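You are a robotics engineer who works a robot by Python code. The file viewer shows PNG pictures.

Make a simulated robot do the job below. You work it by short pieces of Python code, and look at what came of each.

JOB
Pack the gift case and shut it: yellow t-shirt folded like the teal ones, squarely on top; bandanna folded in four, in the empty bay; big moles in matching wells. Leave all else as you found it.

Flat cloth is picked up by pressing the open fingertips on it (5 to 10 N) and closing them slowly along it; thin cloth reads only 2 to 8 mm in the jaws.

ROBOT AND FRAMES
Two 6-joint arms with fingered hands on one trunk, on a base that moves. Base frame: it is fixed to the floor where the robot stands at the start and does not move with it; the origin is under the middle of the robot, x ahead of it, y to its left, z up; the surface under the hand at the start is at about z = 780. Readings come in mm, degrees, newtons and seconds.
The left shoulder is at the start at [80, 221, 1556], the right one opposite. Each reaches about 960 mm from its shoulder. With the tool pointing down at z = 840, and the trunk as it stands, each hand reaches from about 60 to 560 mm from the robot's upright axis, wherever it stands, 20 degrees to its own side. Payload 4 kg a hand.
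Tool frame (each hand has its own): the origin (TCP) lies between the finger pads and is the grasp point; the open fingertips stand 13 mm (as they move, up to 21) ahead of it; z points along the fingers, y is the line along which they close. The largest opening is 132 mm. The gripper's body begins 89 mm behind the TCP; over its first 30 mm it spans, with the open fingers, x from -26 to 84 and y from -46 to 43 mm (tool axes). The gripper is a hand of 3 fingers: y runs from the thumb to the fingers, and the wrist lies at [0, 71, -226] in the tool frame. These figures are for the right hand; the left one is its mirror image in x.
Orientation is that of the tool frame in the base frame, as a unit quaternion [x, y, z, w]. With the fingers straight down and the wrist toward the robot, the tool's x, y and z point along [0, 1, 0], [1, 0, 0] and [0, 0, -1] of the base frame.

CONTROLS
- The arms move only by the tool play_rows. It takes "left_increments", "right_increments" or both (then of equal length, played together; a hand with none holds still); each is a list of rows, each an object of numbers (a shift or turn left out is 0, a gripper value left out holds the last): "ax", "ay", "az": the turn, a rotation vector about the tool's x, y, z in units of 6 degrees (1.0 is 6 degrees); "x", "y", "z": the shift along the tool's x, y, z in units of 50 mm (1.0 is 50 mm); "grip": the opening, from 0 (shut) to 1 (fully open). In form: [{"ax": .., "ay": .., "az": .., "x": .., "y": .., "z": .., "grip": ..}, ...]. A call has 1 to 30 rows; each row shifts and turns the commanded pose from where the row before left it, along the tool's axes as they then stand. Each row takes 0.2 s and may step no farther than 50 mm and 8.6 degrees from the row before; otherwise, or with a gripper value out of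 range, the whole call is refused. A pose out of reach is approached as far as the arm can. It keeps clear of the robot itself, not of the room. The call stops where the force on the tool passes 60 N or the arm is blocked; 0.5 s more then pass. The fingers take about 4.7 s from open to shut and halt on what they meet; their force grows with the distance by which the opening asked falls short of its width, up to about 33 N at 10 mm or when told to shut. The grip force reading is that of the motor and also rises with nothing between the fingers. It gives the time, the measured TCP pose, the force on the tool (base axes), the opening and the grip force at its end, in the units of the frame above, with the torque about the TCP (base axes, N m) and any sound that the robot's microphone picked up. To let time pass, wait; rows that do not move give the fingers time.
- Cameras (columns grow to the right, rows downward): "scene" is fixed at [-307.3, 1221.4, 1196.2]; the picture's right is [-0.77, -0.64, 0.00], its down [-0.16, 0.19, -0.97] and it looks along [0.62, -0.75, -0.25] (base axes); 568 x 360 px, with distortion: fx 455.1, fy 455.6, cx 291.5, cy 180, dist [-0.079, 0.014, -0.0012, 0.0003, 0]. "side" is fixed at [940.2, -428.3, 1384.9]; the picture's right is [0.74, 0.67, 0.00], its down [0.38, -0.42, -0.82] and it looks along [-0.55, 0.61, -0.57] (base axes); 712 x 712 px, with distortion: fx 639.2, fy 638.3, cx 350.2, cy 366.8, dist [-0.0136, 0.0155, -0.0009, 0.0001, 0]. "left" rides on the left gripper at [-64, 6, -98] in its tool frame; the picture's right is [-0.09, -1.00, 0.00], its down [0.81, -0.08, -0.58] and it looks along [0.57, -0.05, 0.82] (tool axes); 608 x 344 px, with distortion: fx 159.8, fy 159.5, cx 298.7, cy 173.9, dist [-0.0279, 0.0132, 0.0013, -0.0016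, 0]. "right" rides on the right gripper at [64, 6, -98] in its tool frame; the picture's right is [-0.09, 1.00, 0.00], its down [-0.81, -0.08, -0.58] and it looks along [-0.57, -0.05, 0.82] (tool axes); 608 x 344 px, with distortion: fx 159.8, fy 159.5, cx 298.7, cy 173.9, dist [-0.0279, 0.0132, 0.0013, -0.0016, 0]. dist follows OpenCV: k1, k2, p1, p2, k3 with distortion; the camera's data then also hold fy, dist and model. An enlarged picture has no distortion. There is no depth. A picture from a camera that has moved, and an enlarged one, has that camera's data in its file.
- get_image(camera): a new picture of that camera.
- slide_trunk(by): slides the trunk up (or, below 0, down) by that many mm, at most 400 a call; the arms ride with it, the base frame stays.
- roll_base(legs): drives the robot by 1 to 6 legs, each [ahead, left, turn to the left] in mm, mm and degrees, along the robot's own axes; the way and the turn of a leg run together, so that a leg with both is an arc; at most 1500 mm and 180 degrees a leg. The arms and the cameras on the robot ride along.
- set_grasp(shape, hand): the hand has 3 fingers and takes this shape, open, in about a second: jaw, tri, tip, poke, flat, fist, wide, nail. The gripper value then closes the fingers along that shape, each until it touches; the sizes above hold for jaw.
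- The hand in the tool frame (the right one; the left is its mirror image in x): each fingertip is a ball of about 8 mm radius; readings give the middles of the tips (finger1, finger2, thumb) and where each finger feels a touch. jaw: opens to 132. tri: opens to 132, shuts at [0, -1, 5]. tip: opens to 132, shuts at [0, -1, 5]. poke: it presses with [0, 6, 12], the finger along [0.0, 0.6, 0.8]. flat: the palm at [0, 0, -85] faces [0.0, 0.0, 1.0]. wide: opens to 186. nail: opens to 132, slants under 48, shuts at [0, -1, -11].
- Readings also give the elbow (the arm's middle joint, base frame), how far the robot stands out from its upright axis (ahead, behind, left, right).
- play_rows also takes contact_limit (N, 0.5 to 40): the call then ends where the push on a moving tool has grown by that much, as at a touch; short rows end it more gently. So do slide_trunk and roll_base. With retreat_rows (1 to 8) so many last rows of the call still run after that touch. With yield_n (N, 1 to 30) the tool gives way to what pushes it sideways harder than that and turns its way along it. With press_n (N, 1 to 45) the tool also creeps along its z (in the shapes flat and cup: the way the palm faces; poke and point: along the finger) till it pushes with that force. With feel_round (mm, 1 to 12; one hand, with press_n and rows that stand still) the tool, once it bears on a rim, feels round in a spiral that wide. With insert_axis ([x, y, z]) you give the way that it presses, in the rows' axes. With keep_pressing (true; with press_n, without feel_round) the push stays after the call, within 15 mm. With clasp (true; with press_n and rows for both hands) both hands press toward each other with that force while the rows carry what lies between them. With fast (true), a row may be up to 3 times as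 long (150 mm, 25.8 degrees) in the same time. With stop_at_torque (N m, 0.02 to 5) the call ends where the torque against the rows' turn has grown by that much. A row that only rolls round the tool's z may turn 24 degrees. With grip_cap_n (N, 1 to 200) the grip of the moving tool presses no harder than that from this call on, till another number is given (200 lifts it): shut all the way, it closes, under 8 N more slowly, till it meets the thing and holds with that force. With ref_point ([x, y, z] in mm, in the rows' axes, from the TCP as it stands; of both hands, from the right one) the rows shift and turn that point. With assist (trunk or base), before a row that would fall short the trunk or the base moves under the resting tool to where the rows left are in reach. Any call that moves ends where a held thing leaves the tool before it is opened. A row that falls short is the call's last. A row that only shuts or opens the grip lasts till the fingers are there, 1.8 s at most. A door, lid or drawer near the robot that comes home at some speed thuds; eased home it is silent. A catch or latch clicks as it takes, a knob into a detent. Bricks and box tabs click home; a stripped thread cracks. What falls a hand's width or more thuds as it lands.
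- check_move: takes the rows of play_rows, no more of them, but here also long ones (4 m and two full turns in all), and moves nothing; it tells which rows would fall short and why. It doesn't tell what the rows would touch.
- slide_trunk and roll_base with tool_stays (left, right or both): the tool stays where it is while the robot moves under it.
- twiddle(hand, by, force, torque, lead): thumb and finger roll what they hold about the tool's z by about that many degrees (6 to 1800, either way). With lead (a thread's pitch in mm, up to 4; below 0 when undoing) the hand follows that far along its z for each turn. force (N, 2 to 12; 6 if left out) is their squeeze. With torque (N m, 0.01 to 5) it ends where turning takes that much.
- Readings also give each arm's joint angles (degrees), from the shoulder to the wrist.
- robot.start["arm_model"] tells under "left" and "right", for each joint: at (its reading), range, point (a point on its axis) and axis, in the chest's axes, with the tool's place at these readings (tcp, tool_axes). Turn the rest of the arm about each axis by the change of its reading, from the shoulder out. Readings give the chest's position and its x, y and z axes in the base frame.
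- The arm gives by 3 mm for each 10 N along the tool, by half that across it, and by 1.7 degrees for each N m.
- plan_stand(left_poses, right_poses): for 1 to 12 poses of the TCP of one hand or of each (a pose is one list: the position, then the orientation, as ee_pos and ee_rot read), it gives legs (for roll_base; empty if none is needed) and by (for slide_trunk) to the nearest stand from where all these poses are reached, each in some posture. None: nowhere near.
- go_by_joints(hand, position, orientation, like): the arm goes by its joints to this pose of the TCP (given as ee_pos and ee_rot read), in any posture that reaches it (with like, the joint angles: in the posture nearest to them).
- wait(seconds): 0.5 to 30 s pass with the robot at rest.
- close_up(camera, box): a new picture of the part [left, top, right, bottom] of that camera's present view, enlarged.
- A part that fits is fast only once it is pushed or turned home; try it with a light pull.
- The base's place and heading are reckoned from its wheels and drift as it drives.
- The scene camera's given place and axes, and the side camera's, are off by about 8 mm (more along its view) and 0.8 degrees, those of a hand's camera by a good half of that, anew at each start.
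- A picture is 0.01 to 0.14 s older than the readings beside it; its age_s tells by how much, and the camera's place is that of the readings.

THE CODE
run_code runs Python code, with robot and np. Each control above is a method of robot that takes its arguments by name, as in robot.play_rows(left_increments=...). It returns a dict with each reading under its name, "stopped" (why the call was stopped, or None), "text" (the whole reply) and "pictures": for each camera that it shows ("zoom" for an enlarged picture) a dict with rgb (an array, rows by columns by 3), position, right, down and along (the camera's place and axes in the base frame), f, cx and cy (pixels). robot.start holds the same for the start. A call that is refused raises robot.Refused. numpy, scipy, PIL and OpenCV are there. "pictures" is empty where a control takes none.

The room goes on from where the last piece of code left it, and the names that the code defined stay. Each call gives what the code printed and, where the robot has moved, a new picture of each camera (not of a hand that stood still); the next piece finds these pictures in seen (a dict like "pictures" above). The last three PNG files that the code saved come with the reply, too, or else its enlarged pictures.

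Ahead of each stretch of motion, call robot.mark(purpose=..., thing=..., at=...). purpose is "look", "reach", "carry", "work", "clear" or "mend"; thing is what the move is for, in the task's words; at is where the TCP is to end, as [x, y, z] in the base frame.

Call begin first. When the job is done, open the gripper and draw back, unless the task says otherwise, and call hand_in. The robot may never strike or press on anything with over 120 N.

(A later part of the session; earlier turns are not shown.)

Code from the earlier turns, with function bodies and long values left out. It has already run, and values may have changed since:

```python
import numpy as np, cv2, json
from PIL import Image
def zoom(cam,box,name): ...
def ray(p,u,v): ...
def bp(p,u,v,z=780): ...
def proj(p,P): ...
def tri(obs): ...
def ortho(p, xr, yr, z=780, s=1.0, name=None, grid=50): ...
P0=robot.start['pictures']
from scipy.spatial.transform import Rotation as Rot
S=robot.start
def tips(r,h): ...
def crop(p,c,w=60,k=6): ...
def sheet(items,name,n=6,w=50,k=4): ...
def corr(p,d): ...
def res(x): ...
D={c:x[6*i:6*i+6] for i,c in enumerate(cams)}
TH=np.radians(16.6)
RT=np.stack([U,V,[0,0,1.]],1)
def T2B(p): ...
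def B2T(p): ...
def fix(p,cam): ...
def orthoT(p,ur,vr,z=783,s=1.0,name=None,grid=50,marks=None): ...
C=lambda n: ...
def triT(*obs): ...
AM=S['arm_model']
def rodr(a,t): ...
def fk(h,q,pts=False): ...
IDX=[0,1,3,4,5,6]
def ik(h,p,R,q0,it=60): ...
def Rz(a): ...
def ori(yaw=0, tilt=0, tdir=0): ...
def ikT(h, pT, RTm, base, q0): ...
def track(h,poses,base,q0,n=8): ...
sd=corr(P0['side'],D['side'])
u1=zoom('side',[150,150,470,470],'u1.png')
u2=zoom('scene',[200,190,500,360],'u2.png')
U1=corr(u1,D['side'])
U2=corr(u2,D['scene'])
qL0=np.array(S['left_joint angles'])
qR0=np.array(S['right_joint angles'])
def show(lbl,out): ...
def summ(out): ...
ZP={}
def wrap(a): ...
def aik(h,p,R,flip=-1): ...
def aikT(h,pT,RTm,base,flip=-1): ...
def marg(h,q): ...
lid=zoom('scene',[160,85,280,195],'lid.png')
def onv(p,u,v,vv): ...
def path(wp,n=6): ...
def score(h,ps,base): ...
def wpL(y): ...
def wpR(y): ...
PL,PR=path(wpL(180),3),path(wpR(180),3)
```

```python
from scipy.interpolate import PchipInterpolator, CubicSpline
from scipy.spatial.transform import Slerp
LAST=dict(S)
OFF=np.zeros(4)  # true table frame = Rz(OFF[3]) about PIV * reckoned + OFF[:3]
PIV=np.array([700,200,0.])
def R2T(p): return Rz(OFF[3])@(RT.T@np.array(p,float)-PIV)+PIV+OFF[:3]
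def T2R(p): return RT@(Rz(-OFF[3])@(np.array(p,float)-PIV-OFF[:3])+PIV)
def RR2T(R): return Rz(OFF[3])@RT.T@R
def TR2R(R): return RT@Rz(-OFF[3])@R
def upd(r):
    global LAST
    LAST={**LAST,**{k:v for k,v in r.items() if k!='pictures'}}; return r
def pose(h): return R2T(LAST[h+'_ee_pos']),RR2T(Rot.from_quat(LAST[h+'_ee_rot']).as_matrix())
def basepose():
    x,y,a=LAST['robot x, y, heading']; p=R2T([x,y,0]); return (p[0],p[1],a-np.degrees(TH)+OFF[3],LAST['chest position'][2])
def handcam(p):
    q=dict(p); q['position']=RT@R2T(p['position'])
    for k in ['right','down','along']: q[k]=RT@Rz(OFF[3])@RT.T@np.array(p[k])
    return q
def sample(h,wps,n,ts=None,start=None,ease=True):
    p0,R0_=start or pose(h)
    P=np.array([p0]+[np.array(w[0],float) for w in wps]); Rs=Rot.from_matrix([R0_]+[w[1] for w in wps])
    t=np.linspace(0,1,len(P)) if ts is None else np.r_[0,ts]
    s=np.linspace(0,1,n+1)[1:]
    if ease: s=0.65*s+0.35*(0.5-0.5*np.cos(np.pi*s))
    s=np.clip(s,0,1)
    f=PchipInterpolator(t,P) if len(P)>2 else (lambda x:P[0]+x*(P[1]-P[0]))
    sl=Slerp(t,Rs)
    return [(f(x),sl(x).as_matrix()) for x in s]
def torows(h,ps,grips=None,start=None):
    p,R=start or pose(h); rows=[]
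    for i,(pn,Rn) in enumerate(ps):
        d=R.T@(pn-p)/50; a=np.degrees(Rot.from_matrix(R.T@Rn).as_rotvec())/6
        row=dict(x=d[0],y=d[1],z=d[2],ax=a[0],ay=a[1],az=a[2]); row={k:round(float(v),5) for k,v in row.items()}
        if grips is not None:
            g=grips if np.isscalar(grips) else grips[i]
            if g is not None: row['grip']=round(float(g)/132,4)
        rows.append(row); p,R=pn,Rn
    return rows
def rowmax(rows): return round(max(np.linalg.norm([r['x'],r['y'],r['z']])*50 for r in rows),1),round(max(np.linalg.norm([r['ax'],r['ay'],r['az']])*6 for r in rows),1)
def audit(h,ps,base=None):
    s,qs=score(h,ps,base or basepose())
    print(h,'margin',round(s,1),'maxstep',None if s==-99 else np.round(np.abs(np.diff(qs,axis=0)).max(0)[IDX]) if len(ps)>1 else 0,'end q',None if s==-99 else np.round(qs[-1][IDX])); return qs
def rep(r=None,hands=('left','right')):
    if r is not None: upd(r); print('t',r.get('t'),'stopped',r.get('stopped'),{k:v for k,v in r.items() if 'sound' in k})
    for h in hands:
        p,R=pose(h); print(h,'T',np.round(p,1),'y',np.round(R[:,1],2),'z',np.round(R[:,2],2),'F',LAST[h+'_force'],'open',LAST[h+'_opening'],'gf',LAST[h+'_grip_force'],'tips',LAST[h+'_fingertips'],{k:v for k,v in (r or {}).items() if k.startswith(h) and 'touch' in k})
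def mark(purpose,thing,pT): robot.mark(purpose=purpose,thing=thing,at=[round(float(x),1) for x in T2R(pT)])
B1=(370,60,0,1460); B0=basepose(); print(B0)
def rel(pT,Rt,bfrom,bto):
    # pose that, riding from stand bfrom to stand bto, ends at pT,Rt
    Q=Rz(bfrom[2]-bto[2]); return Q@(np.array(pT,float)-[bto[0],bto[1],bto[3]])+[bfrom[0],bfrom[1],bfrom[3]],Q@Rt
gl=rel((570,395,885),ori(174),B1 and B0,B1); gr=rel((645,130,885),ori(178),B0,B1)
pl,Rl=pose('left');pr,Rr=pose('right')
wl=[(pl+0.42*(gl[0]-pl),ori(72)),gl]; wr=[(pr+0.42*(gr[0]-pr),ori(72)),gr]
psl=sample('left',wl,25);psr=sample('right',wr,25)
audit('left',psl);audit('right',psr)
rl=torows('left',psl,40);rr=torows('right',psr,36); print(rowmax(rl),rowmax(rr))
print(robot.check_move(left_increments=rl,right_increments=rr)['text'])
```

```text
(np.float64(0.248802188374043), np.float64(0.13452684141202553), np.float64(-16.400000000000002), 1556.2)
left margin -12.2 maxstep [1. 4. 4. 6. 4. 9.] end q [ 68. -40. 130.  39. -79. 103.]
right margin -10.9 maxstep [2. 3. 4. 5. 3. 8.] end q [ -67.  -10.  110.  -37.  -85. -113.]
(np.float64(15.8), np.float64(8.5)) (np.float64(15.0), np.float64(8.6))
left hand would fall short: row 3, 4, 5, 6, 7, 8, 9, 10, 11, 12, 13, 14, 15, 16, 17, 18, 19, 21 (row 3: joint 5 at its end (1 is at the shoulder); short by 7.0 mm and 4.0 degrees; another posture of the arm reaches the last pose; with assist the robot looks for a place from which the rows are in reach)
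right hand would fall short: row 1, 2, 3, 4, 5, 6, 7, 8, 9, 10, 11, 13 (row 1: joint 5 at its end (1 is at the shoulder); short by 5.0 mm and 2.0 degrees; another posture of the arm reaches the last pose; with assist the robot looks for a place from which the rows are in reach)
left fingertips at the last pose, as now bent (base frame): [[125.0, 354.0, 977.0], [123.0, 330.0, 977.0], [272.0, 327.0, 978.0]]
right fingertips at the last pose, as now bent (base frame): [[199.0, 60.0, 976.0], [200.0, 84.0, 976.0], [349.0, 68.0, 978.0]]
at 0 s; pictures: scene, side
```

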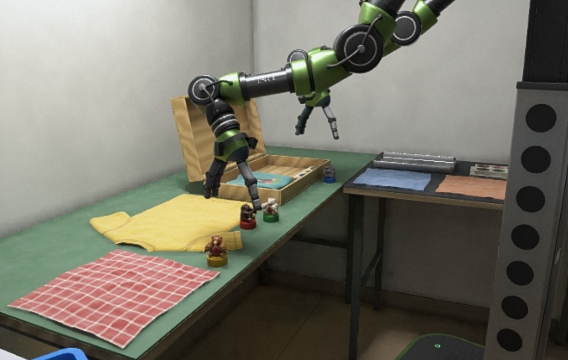

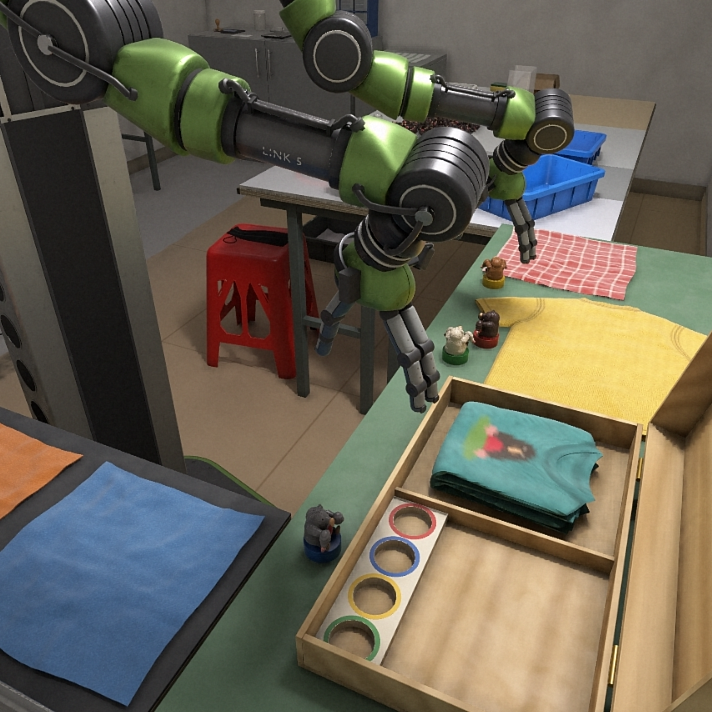

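```python
def fkT(h,q,base):
    Rb=Rz(base[2]); c=np.array([base[0],base[1],base[3]])+Rb@np.array([4.3,2.2,0])
    p,R,P,A=fk(h,q,True); return Rb@p+c,Rb@R,P@Rb.T+c
def jpath(h,goal,n,lift=0,base=None,start=None,q0=None,pw=None,flip=-1):
    b=base or basepose(); p0,R0_=start or pose(h)
    q0=np.array(LAST[h+'_joint angles']) if q0 is None else q0; q1=aikT(h,goal[0],goal[1],b,flip)
    a0=fkT(h,q0,b);a1=fkT(h,q1,b)
    e0=(p0-a0[0],Rot.from_matrix(R0_@a0[1].T).as_rotvec()); e1=(np.array(goal[0])-a1[0],Rot.from_matrix(goal[1]@a1[1].T).as_rotvec())
    out=[]
    for s in np.linspace(0,1,n+1)[1:]:
        s=0.75*s+0.25*(0.5-0.5*np.cos(np.pi*s))
        p,R,_=fkT(h,q0+(s if pw is None else s**np.array(pw))*(q1-q0),b)
        out.append((p+(1-s)*e0[0]+s*e1[0]+[0,0,lift*np.sin(np.pi*s)],Rot.from_rotvec((1-s)*e0[1]+s*e1[1]).as_matrix()@R))
    return out
B1=(340,60,0,1455)
print(score('left',path(wpL(174),3),B1)[0],score('right',path(wpR(178),3),B1)[0])
gl=rel((570,395,885),ori(174),B0,B1); gr=rel((645,130,885),ori(178),B0,B1)
psl=jpath('left',gl,26);psr=jpath('right',gr,26)
audit('left',psl);audit('right',psr)
for a,b in list(zip(psl,psr))[::3]: print(np.round(a[0]),np.round(a[1][:,2],2),np.round(b[0]),np.round(b[1][:,2],2))
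rl=torows('left',psl,40);rr=torows('right',psr,36); print(rowmax(rl),rowmax(rr))
print(robot.check_move(left_increments=rl,right_increments=rr)['text'])
```

```text
12.204400799759298 29.53903649109313
left margin 6.3 maxstep [1. 3. 3. 3. 2. 7.] end q [ 57. -38. 130.  36. -74. 113.]
right margin 1.2 maxstep [2. 2. 3. 2. 1. 6.] end q [ -62.   -8.  109.  -36.  -83. -117.]
[547. 417. 897.] [ 0.05  0.03 -1.  ] [ 551. -129.  966.] [ 0.04  0.02 -1.  ]
[538. 423. 883.] [ 0.18  0.14 -0.97] [550. -91. 952.] [ 0.15  0.12 -0.98]
[519. 428. 877.] [ 0.26  0.27 -0.93] [536. -49. 943.] [ 0.22  0.24 -0.95]
[488. 428. 879.] [ 0.27  0.4  -0.88] [508. -10. 939.] [ 0.22  0.35 -0.91]
[447. 418. 888.] [ 0.21  0.48 -0.85] [466.  19. 939.] [ 0.15  0.43 -0.89]
[402. 394. 902.] [ 0.1   0.48 -0.87] [418.  32. 943.] [ 0.05  0.42 -0.91]
[362. 357. 921.] [ 0.01  0.39 -0.92] [374.  27. 950.] [-0.03  0.33 -0.94]
[334. 314. 945.] [-0.03  0.24 -0.97] [340.  10. 962.] [-0.06  0.2  -0.98]
[318. 270. 975.] [-0.02  0.06 -1.  ] [318. -11. 980.] [-0.02  0.05 -1.  ]
(np.float64(19.3), np.float64(8.2)) (np.float64(17.0), np.float64(8.3))
left hand would fall short: row 21, 22, 23, 24, 25, 26 (row 21: the arm would meet the robot's body; short by 18.0 mm and 7.0 degrees; no clear posture reaches the last pose from here; it does with the base 100.0 mm ahead and 0.0 to the left; it does with the tool turned by [-2.0, -15.0, 0.0] degrees about the base axes; with assist the robot looks for a place from which the rows are in reach)
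left fingertips at the last pose, as now bent (base frame): [[155.0, 354.0, 982.0], [153.0, 330.0, 982.0], [302.0, 327.0, 983.0]]
right fingertips at the last pose, as now bent (base frame): [[229.0, 60.0, 981.0], [230.0, 84.0, 981.0], [378.0, 68.0, 983.0]]
at 0 s; pictures: scene, side
```

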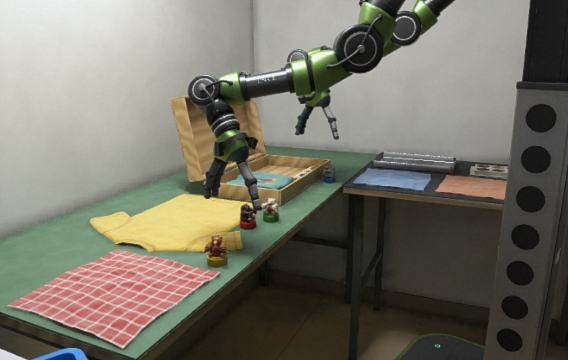

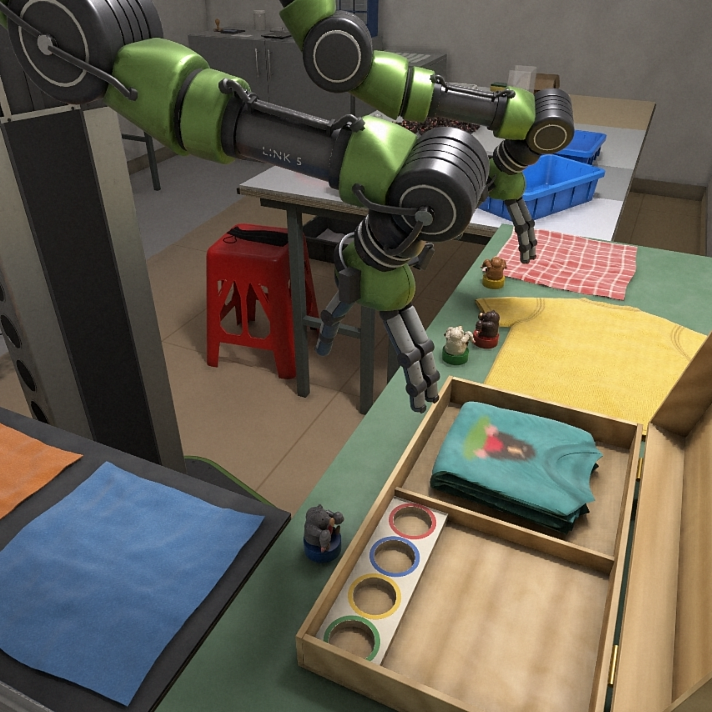

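```python
def test(stand,wl=None,wr=None,n=12,both=False):
    b=basepose(); kw={}
    for h,w in (('left',wl),('right',wr)):
        if w is None: continue
        ps=[rel(p,R,b,stand) for p,R in w]
        kw[h+'_increments']=torows(h,jpath(h,ps[0],n)+ps[1:])
    t=robot.check_move(**kw)['text']
    return '\n'.join(l[:260] for l in t.split('\n') if 'fingertips' not in l and not l.startswith('at '))
def W(wp): return [(np.array(p,float),ori(*a)) for p,a in wp]
for st in [(300,60,0,1440),(270,60,0,1420),(270,90,0,1420),(250,80,0,1400)]:
    print(st,round(score('left',path(wpL(174),3),st)[0]),round(score('right',path(wpR(178),3),st)[0]))
    print(test(st,W(wpL(174)),W(wpR(178))))
```

```text
(300, 60, 0, 1440) 11 22
left hand would fall short: row 11, 12, 13, 14, 20 (row 11: the arm would meet the robot's body; short by 37.0 mm and 14.0 degrees; no clear posture reaches the last pose from here; it does with the base 100.0 mm ahead and 0.0 to the left; it does with the too
(270, 60, 0, 1420) 10 18
left hand would fall short: row 11, 12, 13, 20 (row 11: the arm would meet the robot's body; short by 5.0 mm and 2.0 degrees; no clear posture reaches the last pose from here; it does with the base 100.0 mm ahead and 0.0 to the left; it does with the tool turn
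(270, 90, 0, 1420) 7 24
left hand would fall short: row 11, 12, 13, 14, 20 (row 11: the arm would meet the robot's body; short by 32.0 mm and 12.0 degrees; no clear posture reaches the last pose from here; it does with the base 0.0 mm ahead and 100.0 to the left; it does with the too
(250, 80, 0, 1400) 8 22
left hand would fall short: row 12, 13, 20 (row 12: the arm would meet the robot's body; short by 37.0 mm and 12.0 degrees; the last pose is in reach with the trunk moved by -200.0 mm; with assist the robot looks for a place from which the rows are in reach)
at 0 s; pictures: scene, side
```

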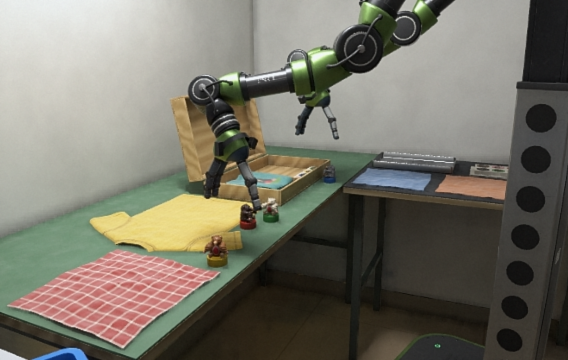

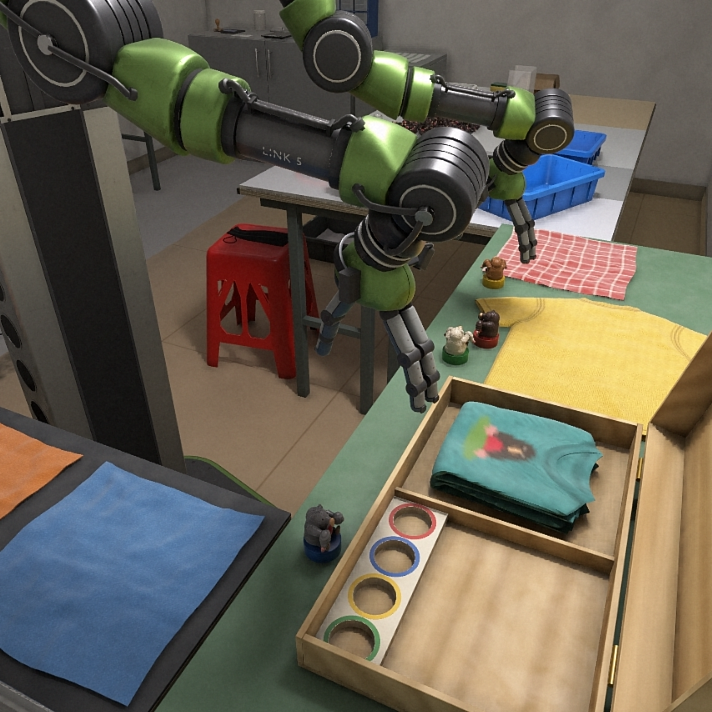

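```python
import re
b=basepose()
def fails(t,h='left'):
    for l in t.split('\n'):
        if l.startswith(h+' hand would fall short'):
            return [int(x) for x in re.findall(r'\d+',l.split('row',1)[1].split('(')[0])],l.split('(')[1][:60]
    return [],''
for q1 in (-20,0,20,40,60,80):
    qs=[np.array([q1,q2,0,100,0,-60,100.]) for q2 in np.arange(15,-50,-4)]
    ps=[fkT('left',q,b)[:2] for q in qs]
    rows=torows('left',jpath('left',ps[0],8)+ps[1:])
    f,why=fails(robot.check_move(left_increments=rows)['text'])
    f=[i for i in f if i>=8]
    if f:
        q=qs[f[0]-8]; print(q1,'first fail q2',q[1],np.round(fk('left',q,True)[2][3]),why)
    else: print(q1,'ok')
```

```text
-20 first fail q2 15.0 [ 202.  173. -351.] row 8: the arm would meet the other arm; short by 81.0 mm an
0 ok
20 first fail q2 -29.0 [ -63.  168. -346.] row 19: the arm would meet the robot's body; short by 46.0 m
40 first fail q2 -29.0 [ -37.  123. -346.] row 19: the arm would meet the robot's body; short by 44.0 m
60 first fail q2 -33.0 [ -10.   70. -335.] row 20: the arm would meet the robot's body; short by 35.0 m
80 ok
at 0 s; pictures: scene, side
```

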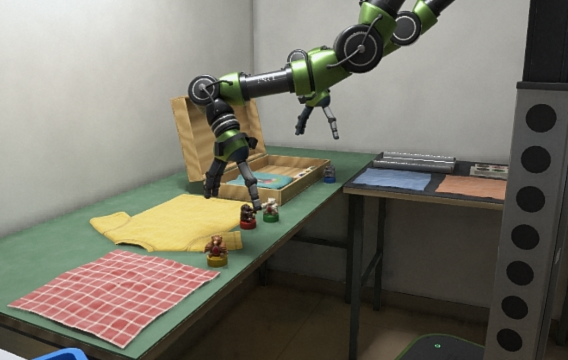

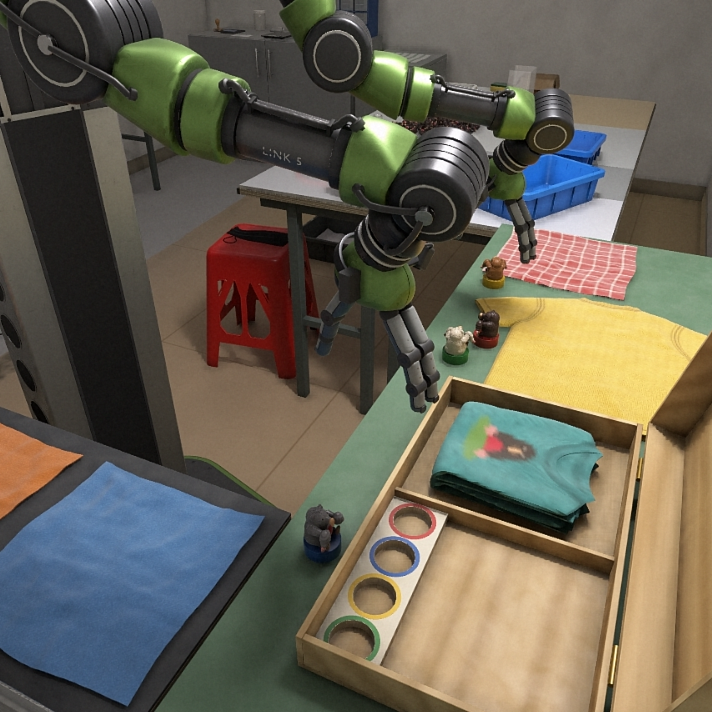

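```python
def marg(h,q):
    if q is None: return -99
    rg=np.array(AM[h]['range']); m=np.minimum(q-rg[:,0],rg[:,1]-q); m[3]=min(q[3]-25,m[3]); m[1]=min(m[1],q[1]+24)
    return m[IDX].min()
PL,PR=path(wpL(174)[:-1],3),path(wpR(178)[:-1],3)
out=[]
for vb in (20,50,80):
  for hd in (0,):
    for ub in range(200,341,20):
        for cz in range(1380,1560,20):
            b=(ub,vb,hd,cz); out.append((round(min(score('left',PL,b)[0],score('right',PR,b)[0]),1),b))
out.sort(reverse=True); print(out[:12])
st=out[0][1]
print(test(st,W(wpL(174)[:-1]),W(wpR(178)[:-1])))
```

```text
[(np.float64(2.3), (240, 20, 0, 1380)), (np.float64(1.9), (220, 50, 0, 1380)), (np.float64(0.4), (200, 80, 0, 1380)), (np.float64(0.0), (260, 20, 0, 1400)), (np.float64(0.0), (260, 20, 0, 1380)), (np.float64(-0.5), (220, 80, 0, 1400)), (np.float64(-0.5), (220, 80, 0, 1380)), (np.float64(-0.7), (240, 50, 0, 1400)), (np.float64(-0.7), (240, 50, 0, 1380)), (np.float64(-2.2), (280, 20, 0, 1420)), (np.float64(-2.2), (280, 20, 0, 1400)), (np.float64(-2.2), (280, 20, 0, 1380))]
every row is in reach
at 0 s; pictures: scene, side
```

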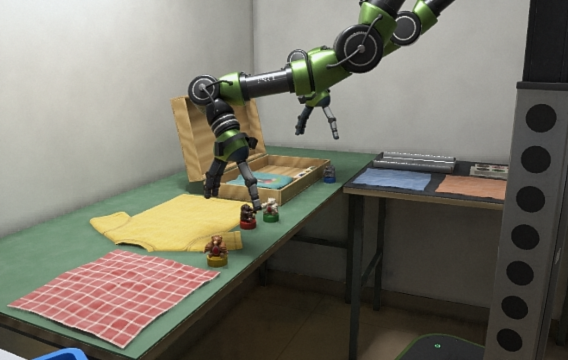

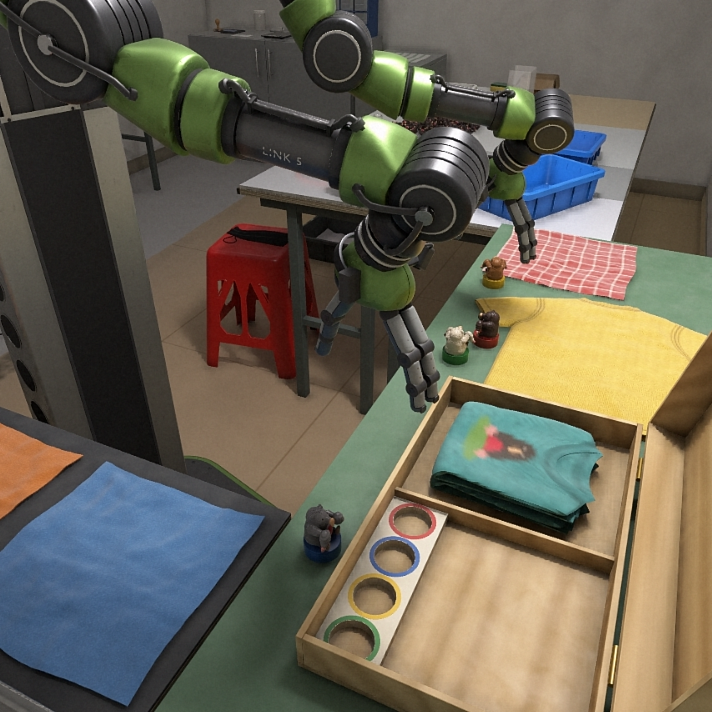

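```python
for ub,vb in [(230,50),(250,50),(230,70)]:
  for cz in range(1320,1560,30):
    b=(ub,vb,0,cz)
    print(b,[round(score(h,path(w,3),b)[0]) for h,w in [('left',wpL(174)[:4]),('right',wpR(178)[:4]),('left',wpL(174)[4:8]),('right',wpR(178)[4:8])]])
B1=(235,50,0,1450)
gl=rel((570,395,880),ori(174),B0,B1); gr=rel((645,130,880),ori(178),B0,B1)
psl=jpath('left',gl,26);psr=jpath('right',gr,26)
audit('left',psl);audit('right',psr)
for a,b in list(zip(psl,psr))[::3]: print(np.round(a[0]),np.round(a[1][:,2],2),np.round(b[0]),np.round(b[1][:,2],2))
rl=torows('left',psl,40);rr=torows('right',psr,36); print(rowmax(rl),rowmax(rr))
print(robot.check_move(left_increments=rl,right_increments=rr)['text'])
```

```text
(230, 50, 0, 1320) [2, 17, 8, 25]
(230, 50, 0, 1350) [1, 22, 9, 20]
(230, 50, 0, 1380) [1, 25, 9, 10]
(230, 50, 0, 1410) [1, 20, 6, -99]
(230, 50, 0, 1440) [1, 9, -99, -99]
(230, 50, 0, 1470) [-99, -99, -99, -99]
(230, 50, 0, 1500) [-99, -99, -99, -99]
(230, 50, 0, 1530) [-99, -99, -99, -99]
(250, 50, 0, 1320) [-1, 16, 5, 23]
(250, 50, 0, 1350) [-2, 21, 6, 27]
(250, 50, 0, 1380) [-2, 24, 7, 20]
(250, 50, 0, 1410) [-2, 24, 8, 9]
(250, 50, 0, 1440) [-2, 18, 5, -99]
(250, 50, 0, 1470) [-2, 4, -99, -99]
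(250, 50, 0, 1500) [-99, -99, -99, -99]
(250, 50, 0, 1530) [-99, -99, -99, -99]
(230, 70, 0, 1320) [0, 17, 7, 24]
(230, 70, 0, 1350) [-1, 21, 7, 25]
(230, 70, 0, 1380) [-1, 23, 8, 17]
(230, 70, 0, 1410) [-1, 24, 9, 5]
(230, 70, 0, 1440) [-1, 15, -99, -99]
(230, 70, 0, 1470) [-99, -3, -99, -99]
(230, 70, 0, 1500) [-99, -99, -99, -99]
(230, 70, 0, 1530) [-99, -99, -99, -99]
left margin -0.0 maxstep [0. 2. 3. 2. 2. 8.] end q [ 35. -24. 122.  27. -68. 135.]
right margin 1.5 maxstep [1. 2. 3. 2. 2. 7.] end q [ -49.    3.   98.  -31.  -75. -128.]
[553. 416. 899.] [ 0.05  0.04 -1.  ] [ 554. -131.  967.] [ 0.04  0.03 -1.  ]
[564. 420. 893.] [ 0.2   0.19 -0.96] [ 563. -100.  958.] [ 0.17  0.14 -0.98]
[566. 422. 897.] [ 0.3   0.35 -0.89] [562. -65. 953.] [ 0.25  0.27 -0.93]
[554. 420. 907.] [ 0.31  0.49 -0.81] [548. -31. 953.] [ 0.25  0.4  -0.88]
[528. 408. 918.] [ 0.24  0.59 -0.77] [521.  -6. 955.] [ 0.17  0.48 -0.86]
[494. 383. 929.] [ 0.13  0.58 -0.8 ] [488.   6. 957.] [ 0.06  0.47 -0.88]
[462. 345. 940.] [ 0.03  0.48 -0.88] [457.   2. 961.] [-0.02  0.38 -0.92]
[438. 299. 956.] [-0.02  0.29 -0.96] [433. -13. 968.] [-0.05  0.23 -0.97]
[423. 251. 978.] [-0.01  0.07 -1.  ] [419. -32. 981.] [-0.02  0.05 -1.  ]
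(np.float64(18.4), np.float64(8.4)) (np.float64(12.5), np.float64(8.4))
every row is in reach
left fingertips at the last pose, as now bent (base frame): [[261.0, 365.0, 982.0], [258.0, 341.0, 982.0], [408.0, 338.0, 983.0]]
right fingertips at the last pose, as now bent (base frame): [[334.0, 71.0, 982.0], [335.0, 95.0, 982.0], [483.0, 78.0, 983.0]]
at 0 s; pictures: scene, side
```

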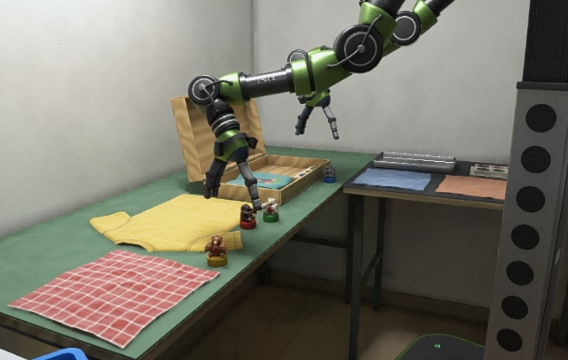

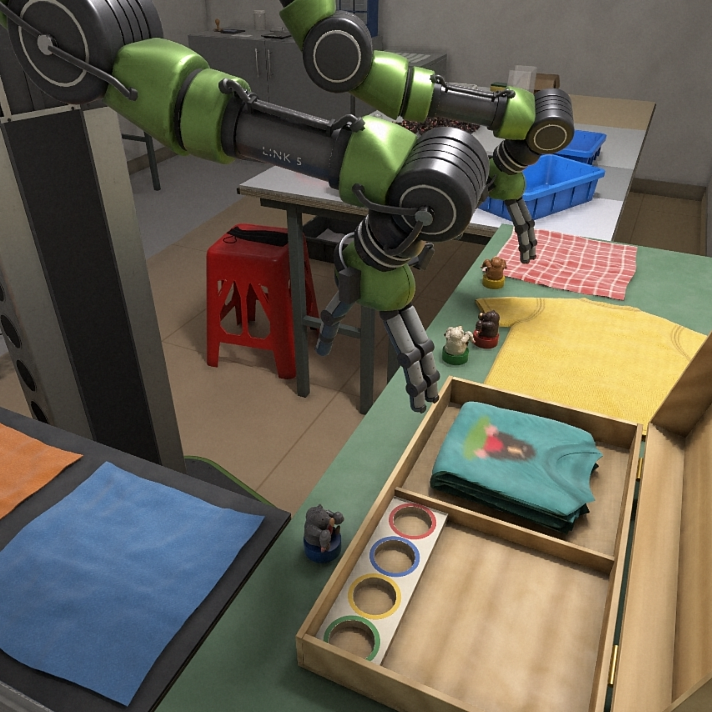

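```python
def leg(target,b=None):
    b=b or basepose(); t=(Rz(-b[2])@np.array([target[0]-b[0],target[1]-b[1],0]))[:2]; a=target[2]-b[2]; r=np.radians(a)
    if abs(r)>1e-3:
        t=(Rz(-a/2)[:2,:2]@t)*(r/2)/np.sin(r/2)
    return [round(float(t[0]),1),round(float(t[1]),1),round(float(a),2)]
B1=(220,50,0,1360)
gl=rel((572,395,872),ori(174),B0,B1); gr=rel((645,130,872),ori(178),B0,B1)
psl=jpath('left',gl,27);psr=jpath('right',gr,27)
audit('left',psl);audit('right',psr)
rl=torows('left',psl,40);rr=torows('right',psr,36); print(rowmax(rl),rowmax(rr))
t=robot.check_move(left_increments=rl,right_increments=rr)['text']; print(t.split('\n')[0],leg(B1))
if t.startswith('every') and max(rowmax(rl)[1],rowmax(rr)[1])<8.6:
    mark('reach','yellow t-shirt',(572,395,872))
    r=robot.play_rows(left_increments=rl,right_increments=rr); rep(r); print(np.round(gl[0],1),np.round(gr[0],1))
    r=robot.roll_base(legs=[leg(B1)]); rep(r); print(basepose()); print(r['text'])
```

```text
left margin 4.7 maxstep [0. 2. 3. 2. 1. 8.] end q [ 33. -19. 133.  24. -81. 144.]
right margin 1.1 maxstep [1. 2. 3. 2. 1. 7.] end q [ -48.    7.  107.  -30.  -86. -136.]
(np.float64(19.5), np.float64(8.2)) (np.float64(12.5), np.float64(8.1))
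every row is in reach [211.1, 81.0, 16.4]
t 7.0 stopped None {}
left T [ 434.   230.9 1068.4] y [-0.93  0.38  0.  ] z [ 0.  0. -1.] F [0.0, -0.4, 0.1] open 41.6 gf 0.0 tips [[-10.6, 28.2, 5.2], [12.8, 27.4, 5.4], [-0.2, -29.1, 4.3]] {}
right T [ 427.8  -43.4 1069.2] y [-0.95  0.32 -0.  ] z [ 0. -0. -1.] F [-0.4, 0.2, 0.3] open 35.7 gf 0.0 tips [[12.5, 25.1, 4.7], [-12.5, 25.4, 4.3], [0.5, -27.1, 4.2]] {}
[ 435.3  231.7 1068.2] [ 430.5  -43.1 1068.2]
t 9.6 stopped None {}
left T [ 570.2  392.6 1069.3] y [-1.   0.1 -0. ] z [ 0.  0. -1.] F [0.1, 0.1, -0.2] open 41.6 gf 0.2 tips [[-10.6, 28.2, 5.2], [12.8, 27.4, 5.4], [-0.2, -29.1, 4.3]] {}
right T [ 642.8  127.8 1069.8] y [-1.    0.04 -0.  ] z [ 0. -0. -1.] F [-0.2, -0.2, -0.5] open 35.7 gf 0.1 tips [[12.5, 25.1, 4.7], [-12.5, 25.4, 4.3], [0.5, -27.1, 4.2]] {}
(np.float64(221.699763372132), np.float64(49.21407238525046), np.float64(-0.20000000000000284), 1556.2)
t: 9.6
left_ee_pos: [434.3, 539.1, 1069.3]
left_ee_rot: [0.771, -0.637, 0.0, -0.001]
left_force: [0.1, 0.1, -0.2]
left_moment: [-0.01, 0.02, -0.01]
left_opening: 41.6
left_grip_force: 0.2
left_shape: jaw
left_fingertips: [[-10.6, 28.2, 5.2], [12.8, 27.4, 5.4], [-0.2, -29.1, 4.3]]
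left_joint angles: [33.5, -19.9, 0.0, 133.9, 24.2, -81.6, 144.2]
left_elbow: [154.0, 273.0, 1191.0]
right_ee_pos: [579.5, 306.1, 1069.8]
right_ee_rot: [0.791, -0.612, 0.002, -0.001]
right_force: [-0.2, -0.2, -0.5]
right_moment: [0.05, -0.04, 0.02]
right_opening: 35.7
right_grip_force: 0.1
right_shape: jaw
right_fingertips: [[12.5, 25.1, 4.7], [-12.5, 25.4, 4.3], [0.5, -27.1, 4.2]]
right_joint angles: [-48.4, 6.3, 0.0, 108.3, -29.9, -86.8, -135.5]
right_elbow: [372.0, -8.0, 1188.0]
trunk travel left (down, up): [-809.0, 31.0]
robot x, y, heading: [198.4, 110.5, 16.4]
stands out: [490.0, 290.0, 440.0, 320.0]
chest position: [199.3, 110.0, 1556.2]
chest axes: [[0.9586, 0.2846, -0.0004], [-0.2846, 0.9586, -0.0003], [0.0002, 0.0004, 1.0]]
at 10 s; pictures: scene, right, left, side
```

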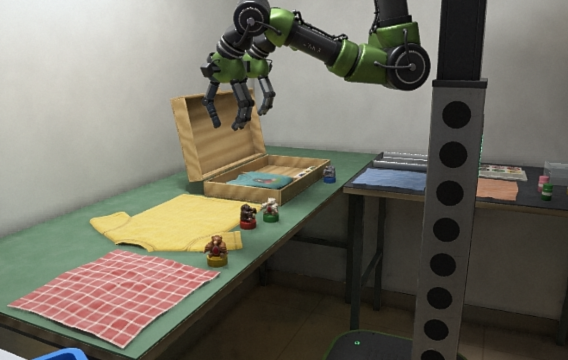

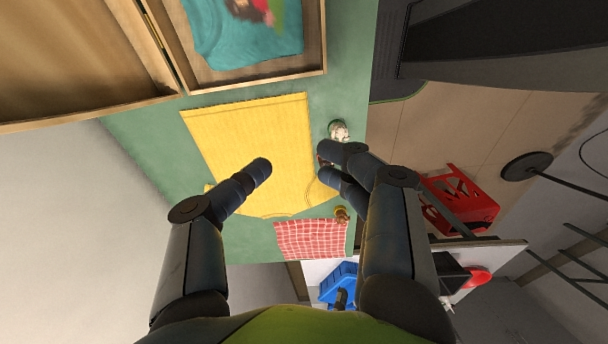

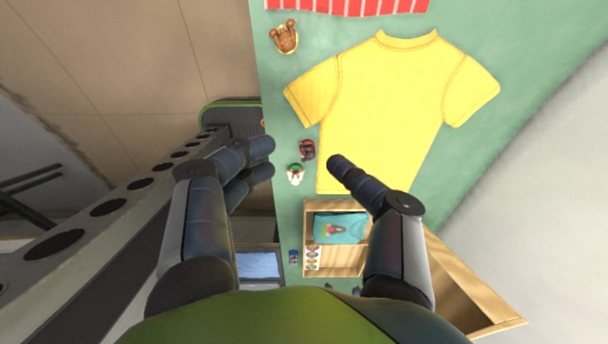

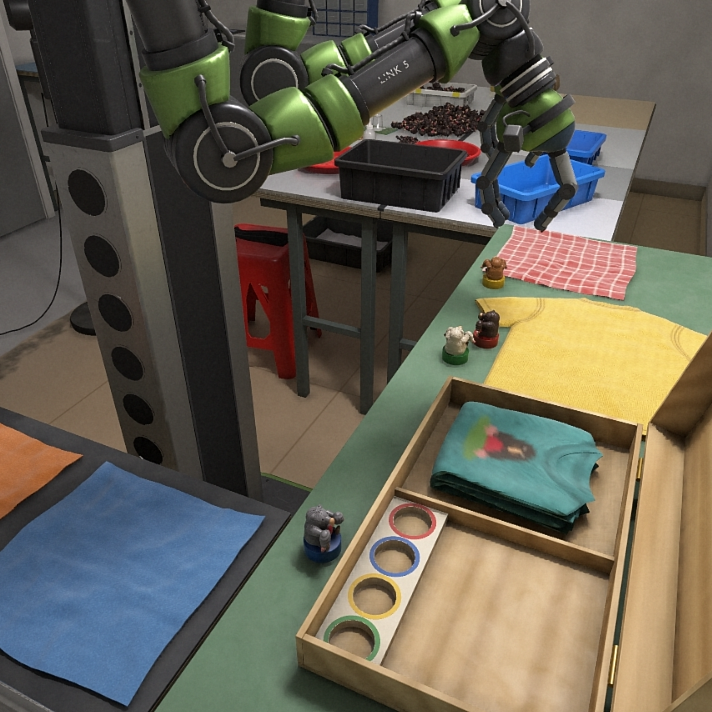

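```python
P1=dict(seen)
l2=zoom('left',[250,0,530,200],'l2.png'); r3=zoom('right',[150,0,400,230],'r3.png')
a=orthoT(handcam(l2),(460,1060),(30,560),s=1.3,z=784); b=orthoT(handcam(r3),(460,1060),(30,560),s=1.3,z=784)
Image.fromarray(np.hstack([a,b])).save('o1.png')
```

```text
l2.png (346, 608, 3) {'position': array([ 416.4,  600.5, 1168.2]), 'right': array([9.610e-01, 2.767e-01, 1.000e-04]), 'down': array([ 0.2265, -0.7869,  0.5739]), 'along': array([ 0.1588, -0.5515, -0.8189]), 'f': 271.0, 'cx': 148.4, 'cy': 300.8, 'age_s': 0.036}
r3.png (346, 608, 3) {'position': array([ 589.7,  242.2, 1166.7]), 'right': array([-0.9872, -0.1597, -0.0022]), 'down': array([-0.1321,  0.8086,  0.5733]), 'along': array([-0.0898,  0.5663, -0.8193]), 'f': 235.8, 'cx': 338.6, 'cy': 261.7, 'age_s': 0.022}
at 10 s; pictures: l2.png, r3.png, o1.png
```

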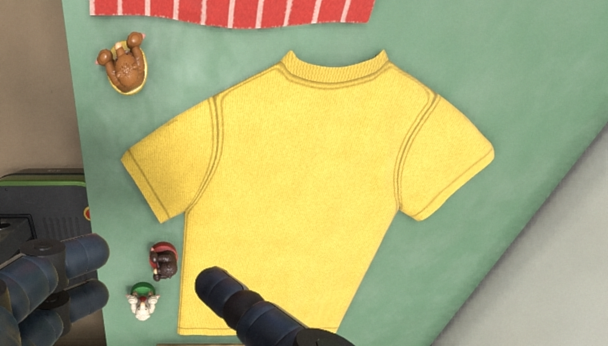

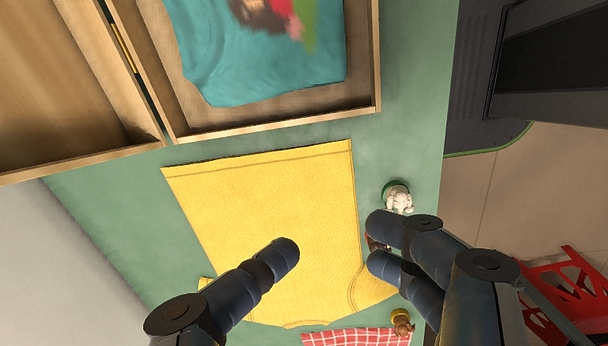

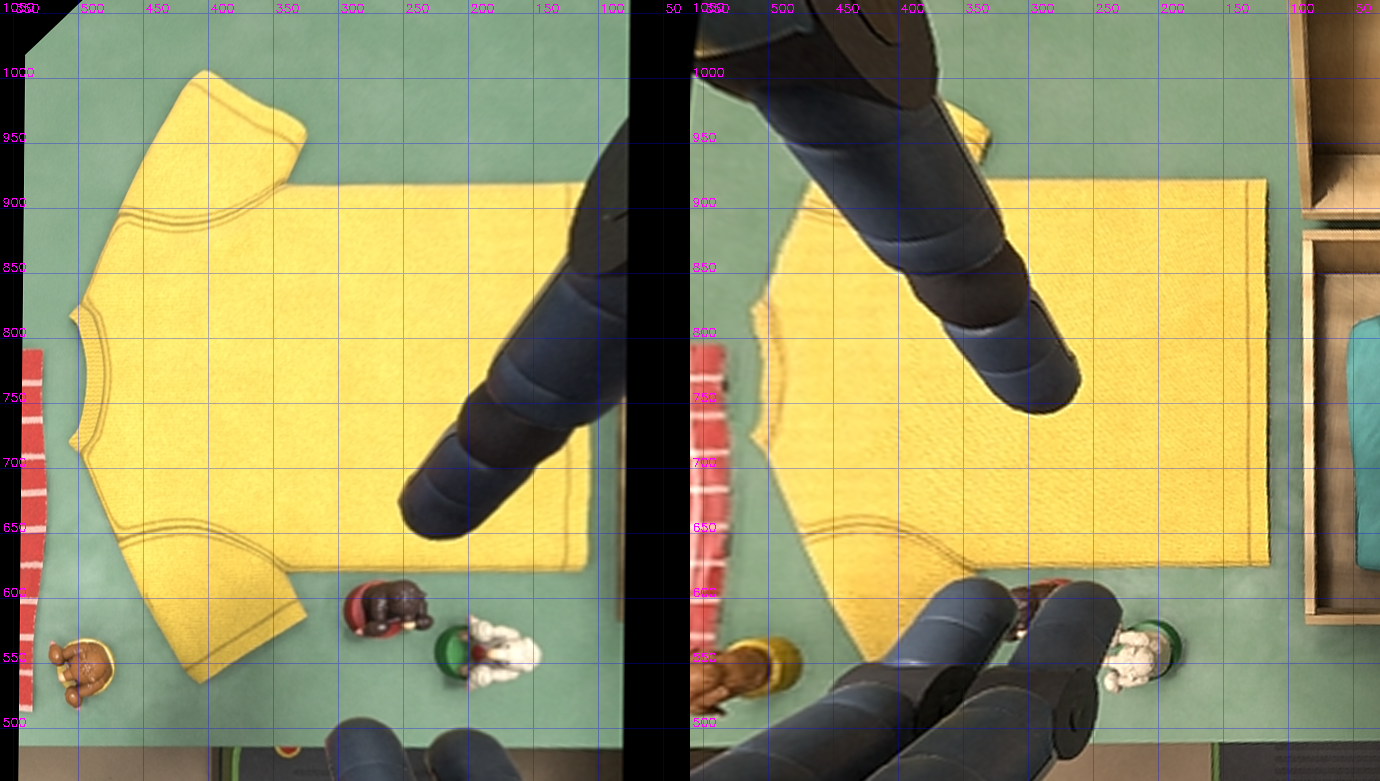

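```python
mark('reach','yellow t-shirt',(570,393,873))
r=robot.slide_trunk(by=-196); rep(r); print(basepose())
def look(cam,box=None):
    r=robot.close_up(camera=cam,box=box) if box else robot.get_image(camera=cam)
    p=r['pictures']['zoom' if box else cam]
    return corr(p,D[cam]) if cam in('side','scene') else handcam(p)
def tipsT(h):
    p,R=pose(h); return p+np.array(LAST[h+'_fingertips'])@R.T
def lookat(cam,pT,w=200,name=None,tipsof=()):
    p=corr(P0[cam],D[cam]) if cam in('side','scene') else handcam(robot.get_image(camera=cam)['pictures'][cam])
    X=T2B(pT); uv=proj(p,X)[0]; r=w/2*p['f']/((X-p['position'])@p['along']); H,Wd=p['rgb'].shape[:2]
    ry=r*H/Wd; r=min(r,Wd/2); ry=min(ry,H/2)
    cx=min(max(uv[0],r),Wd-r); cy=min(max(uv[1],ry),H-ry)
    q=look(cam,[int(cx-r),int(cy-ry),int(cx+r),int(cy+ry)])
    im=q['rgb'].copy()
    for h in tipsof:
        for T in tipsT(h):
            T=T2B(T); uv=proj(q,T)[0]; rr=8*q['f']/((T-q['position'])@q['along'])
            cv2.circle(im,(int(round(uv[0])),int(round(uv[1]))),int(round(rr)),(255,0,255),1)
    q['im']=im
    if name: Image.fromarray(im).save(name)
    return q
a=lookat('side',(610,250,860),300,'a.png',('left','right'))
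b_=lookat('scene',(610,260,860),330,'b.png',('left','right'))
a1=orthoT(look('left'),(480,720),(280,520),s=2.6,z=784,grid=20); b1=orthoT(look('right'),(530,770),(40,280),s=2.6,z=784,grid=20)
Image.fromarray(np.hstack([a1,b1])).save('o1.png')
```

```text
t 12.5 stopped None {}
left T [571.3 393.5 873.8] y [-1.   0.1 -0. ] z [ 0.  0. -1.] F [0.0, 0.2, 0.1] open 41.6 gf 0.2 tips [[-10.6, 28.2, 5.2], [12.8, 27.4, 5.4], [-0.2, -29.1, 4.3]] {}
right T [643.7 128.6 874.3] y [-1.    0.04 -0.  ] z [ 0. -0. -1.] F [-0.1, -0.2, 0.1] open 35.7 gf 0.1 tips [[12.5, 25.1, 4.7], [-12.5, 25.4, 4.3], [0.5, -27.1, 4.2]] {}
(np.float64(221.699763372132), np.float64(49.21407238525046), np.float64(-0.20000000000000284), 1360.3)
at 12 s; pictures: scene, right, left, side, a.png, b.png, o1.png
```

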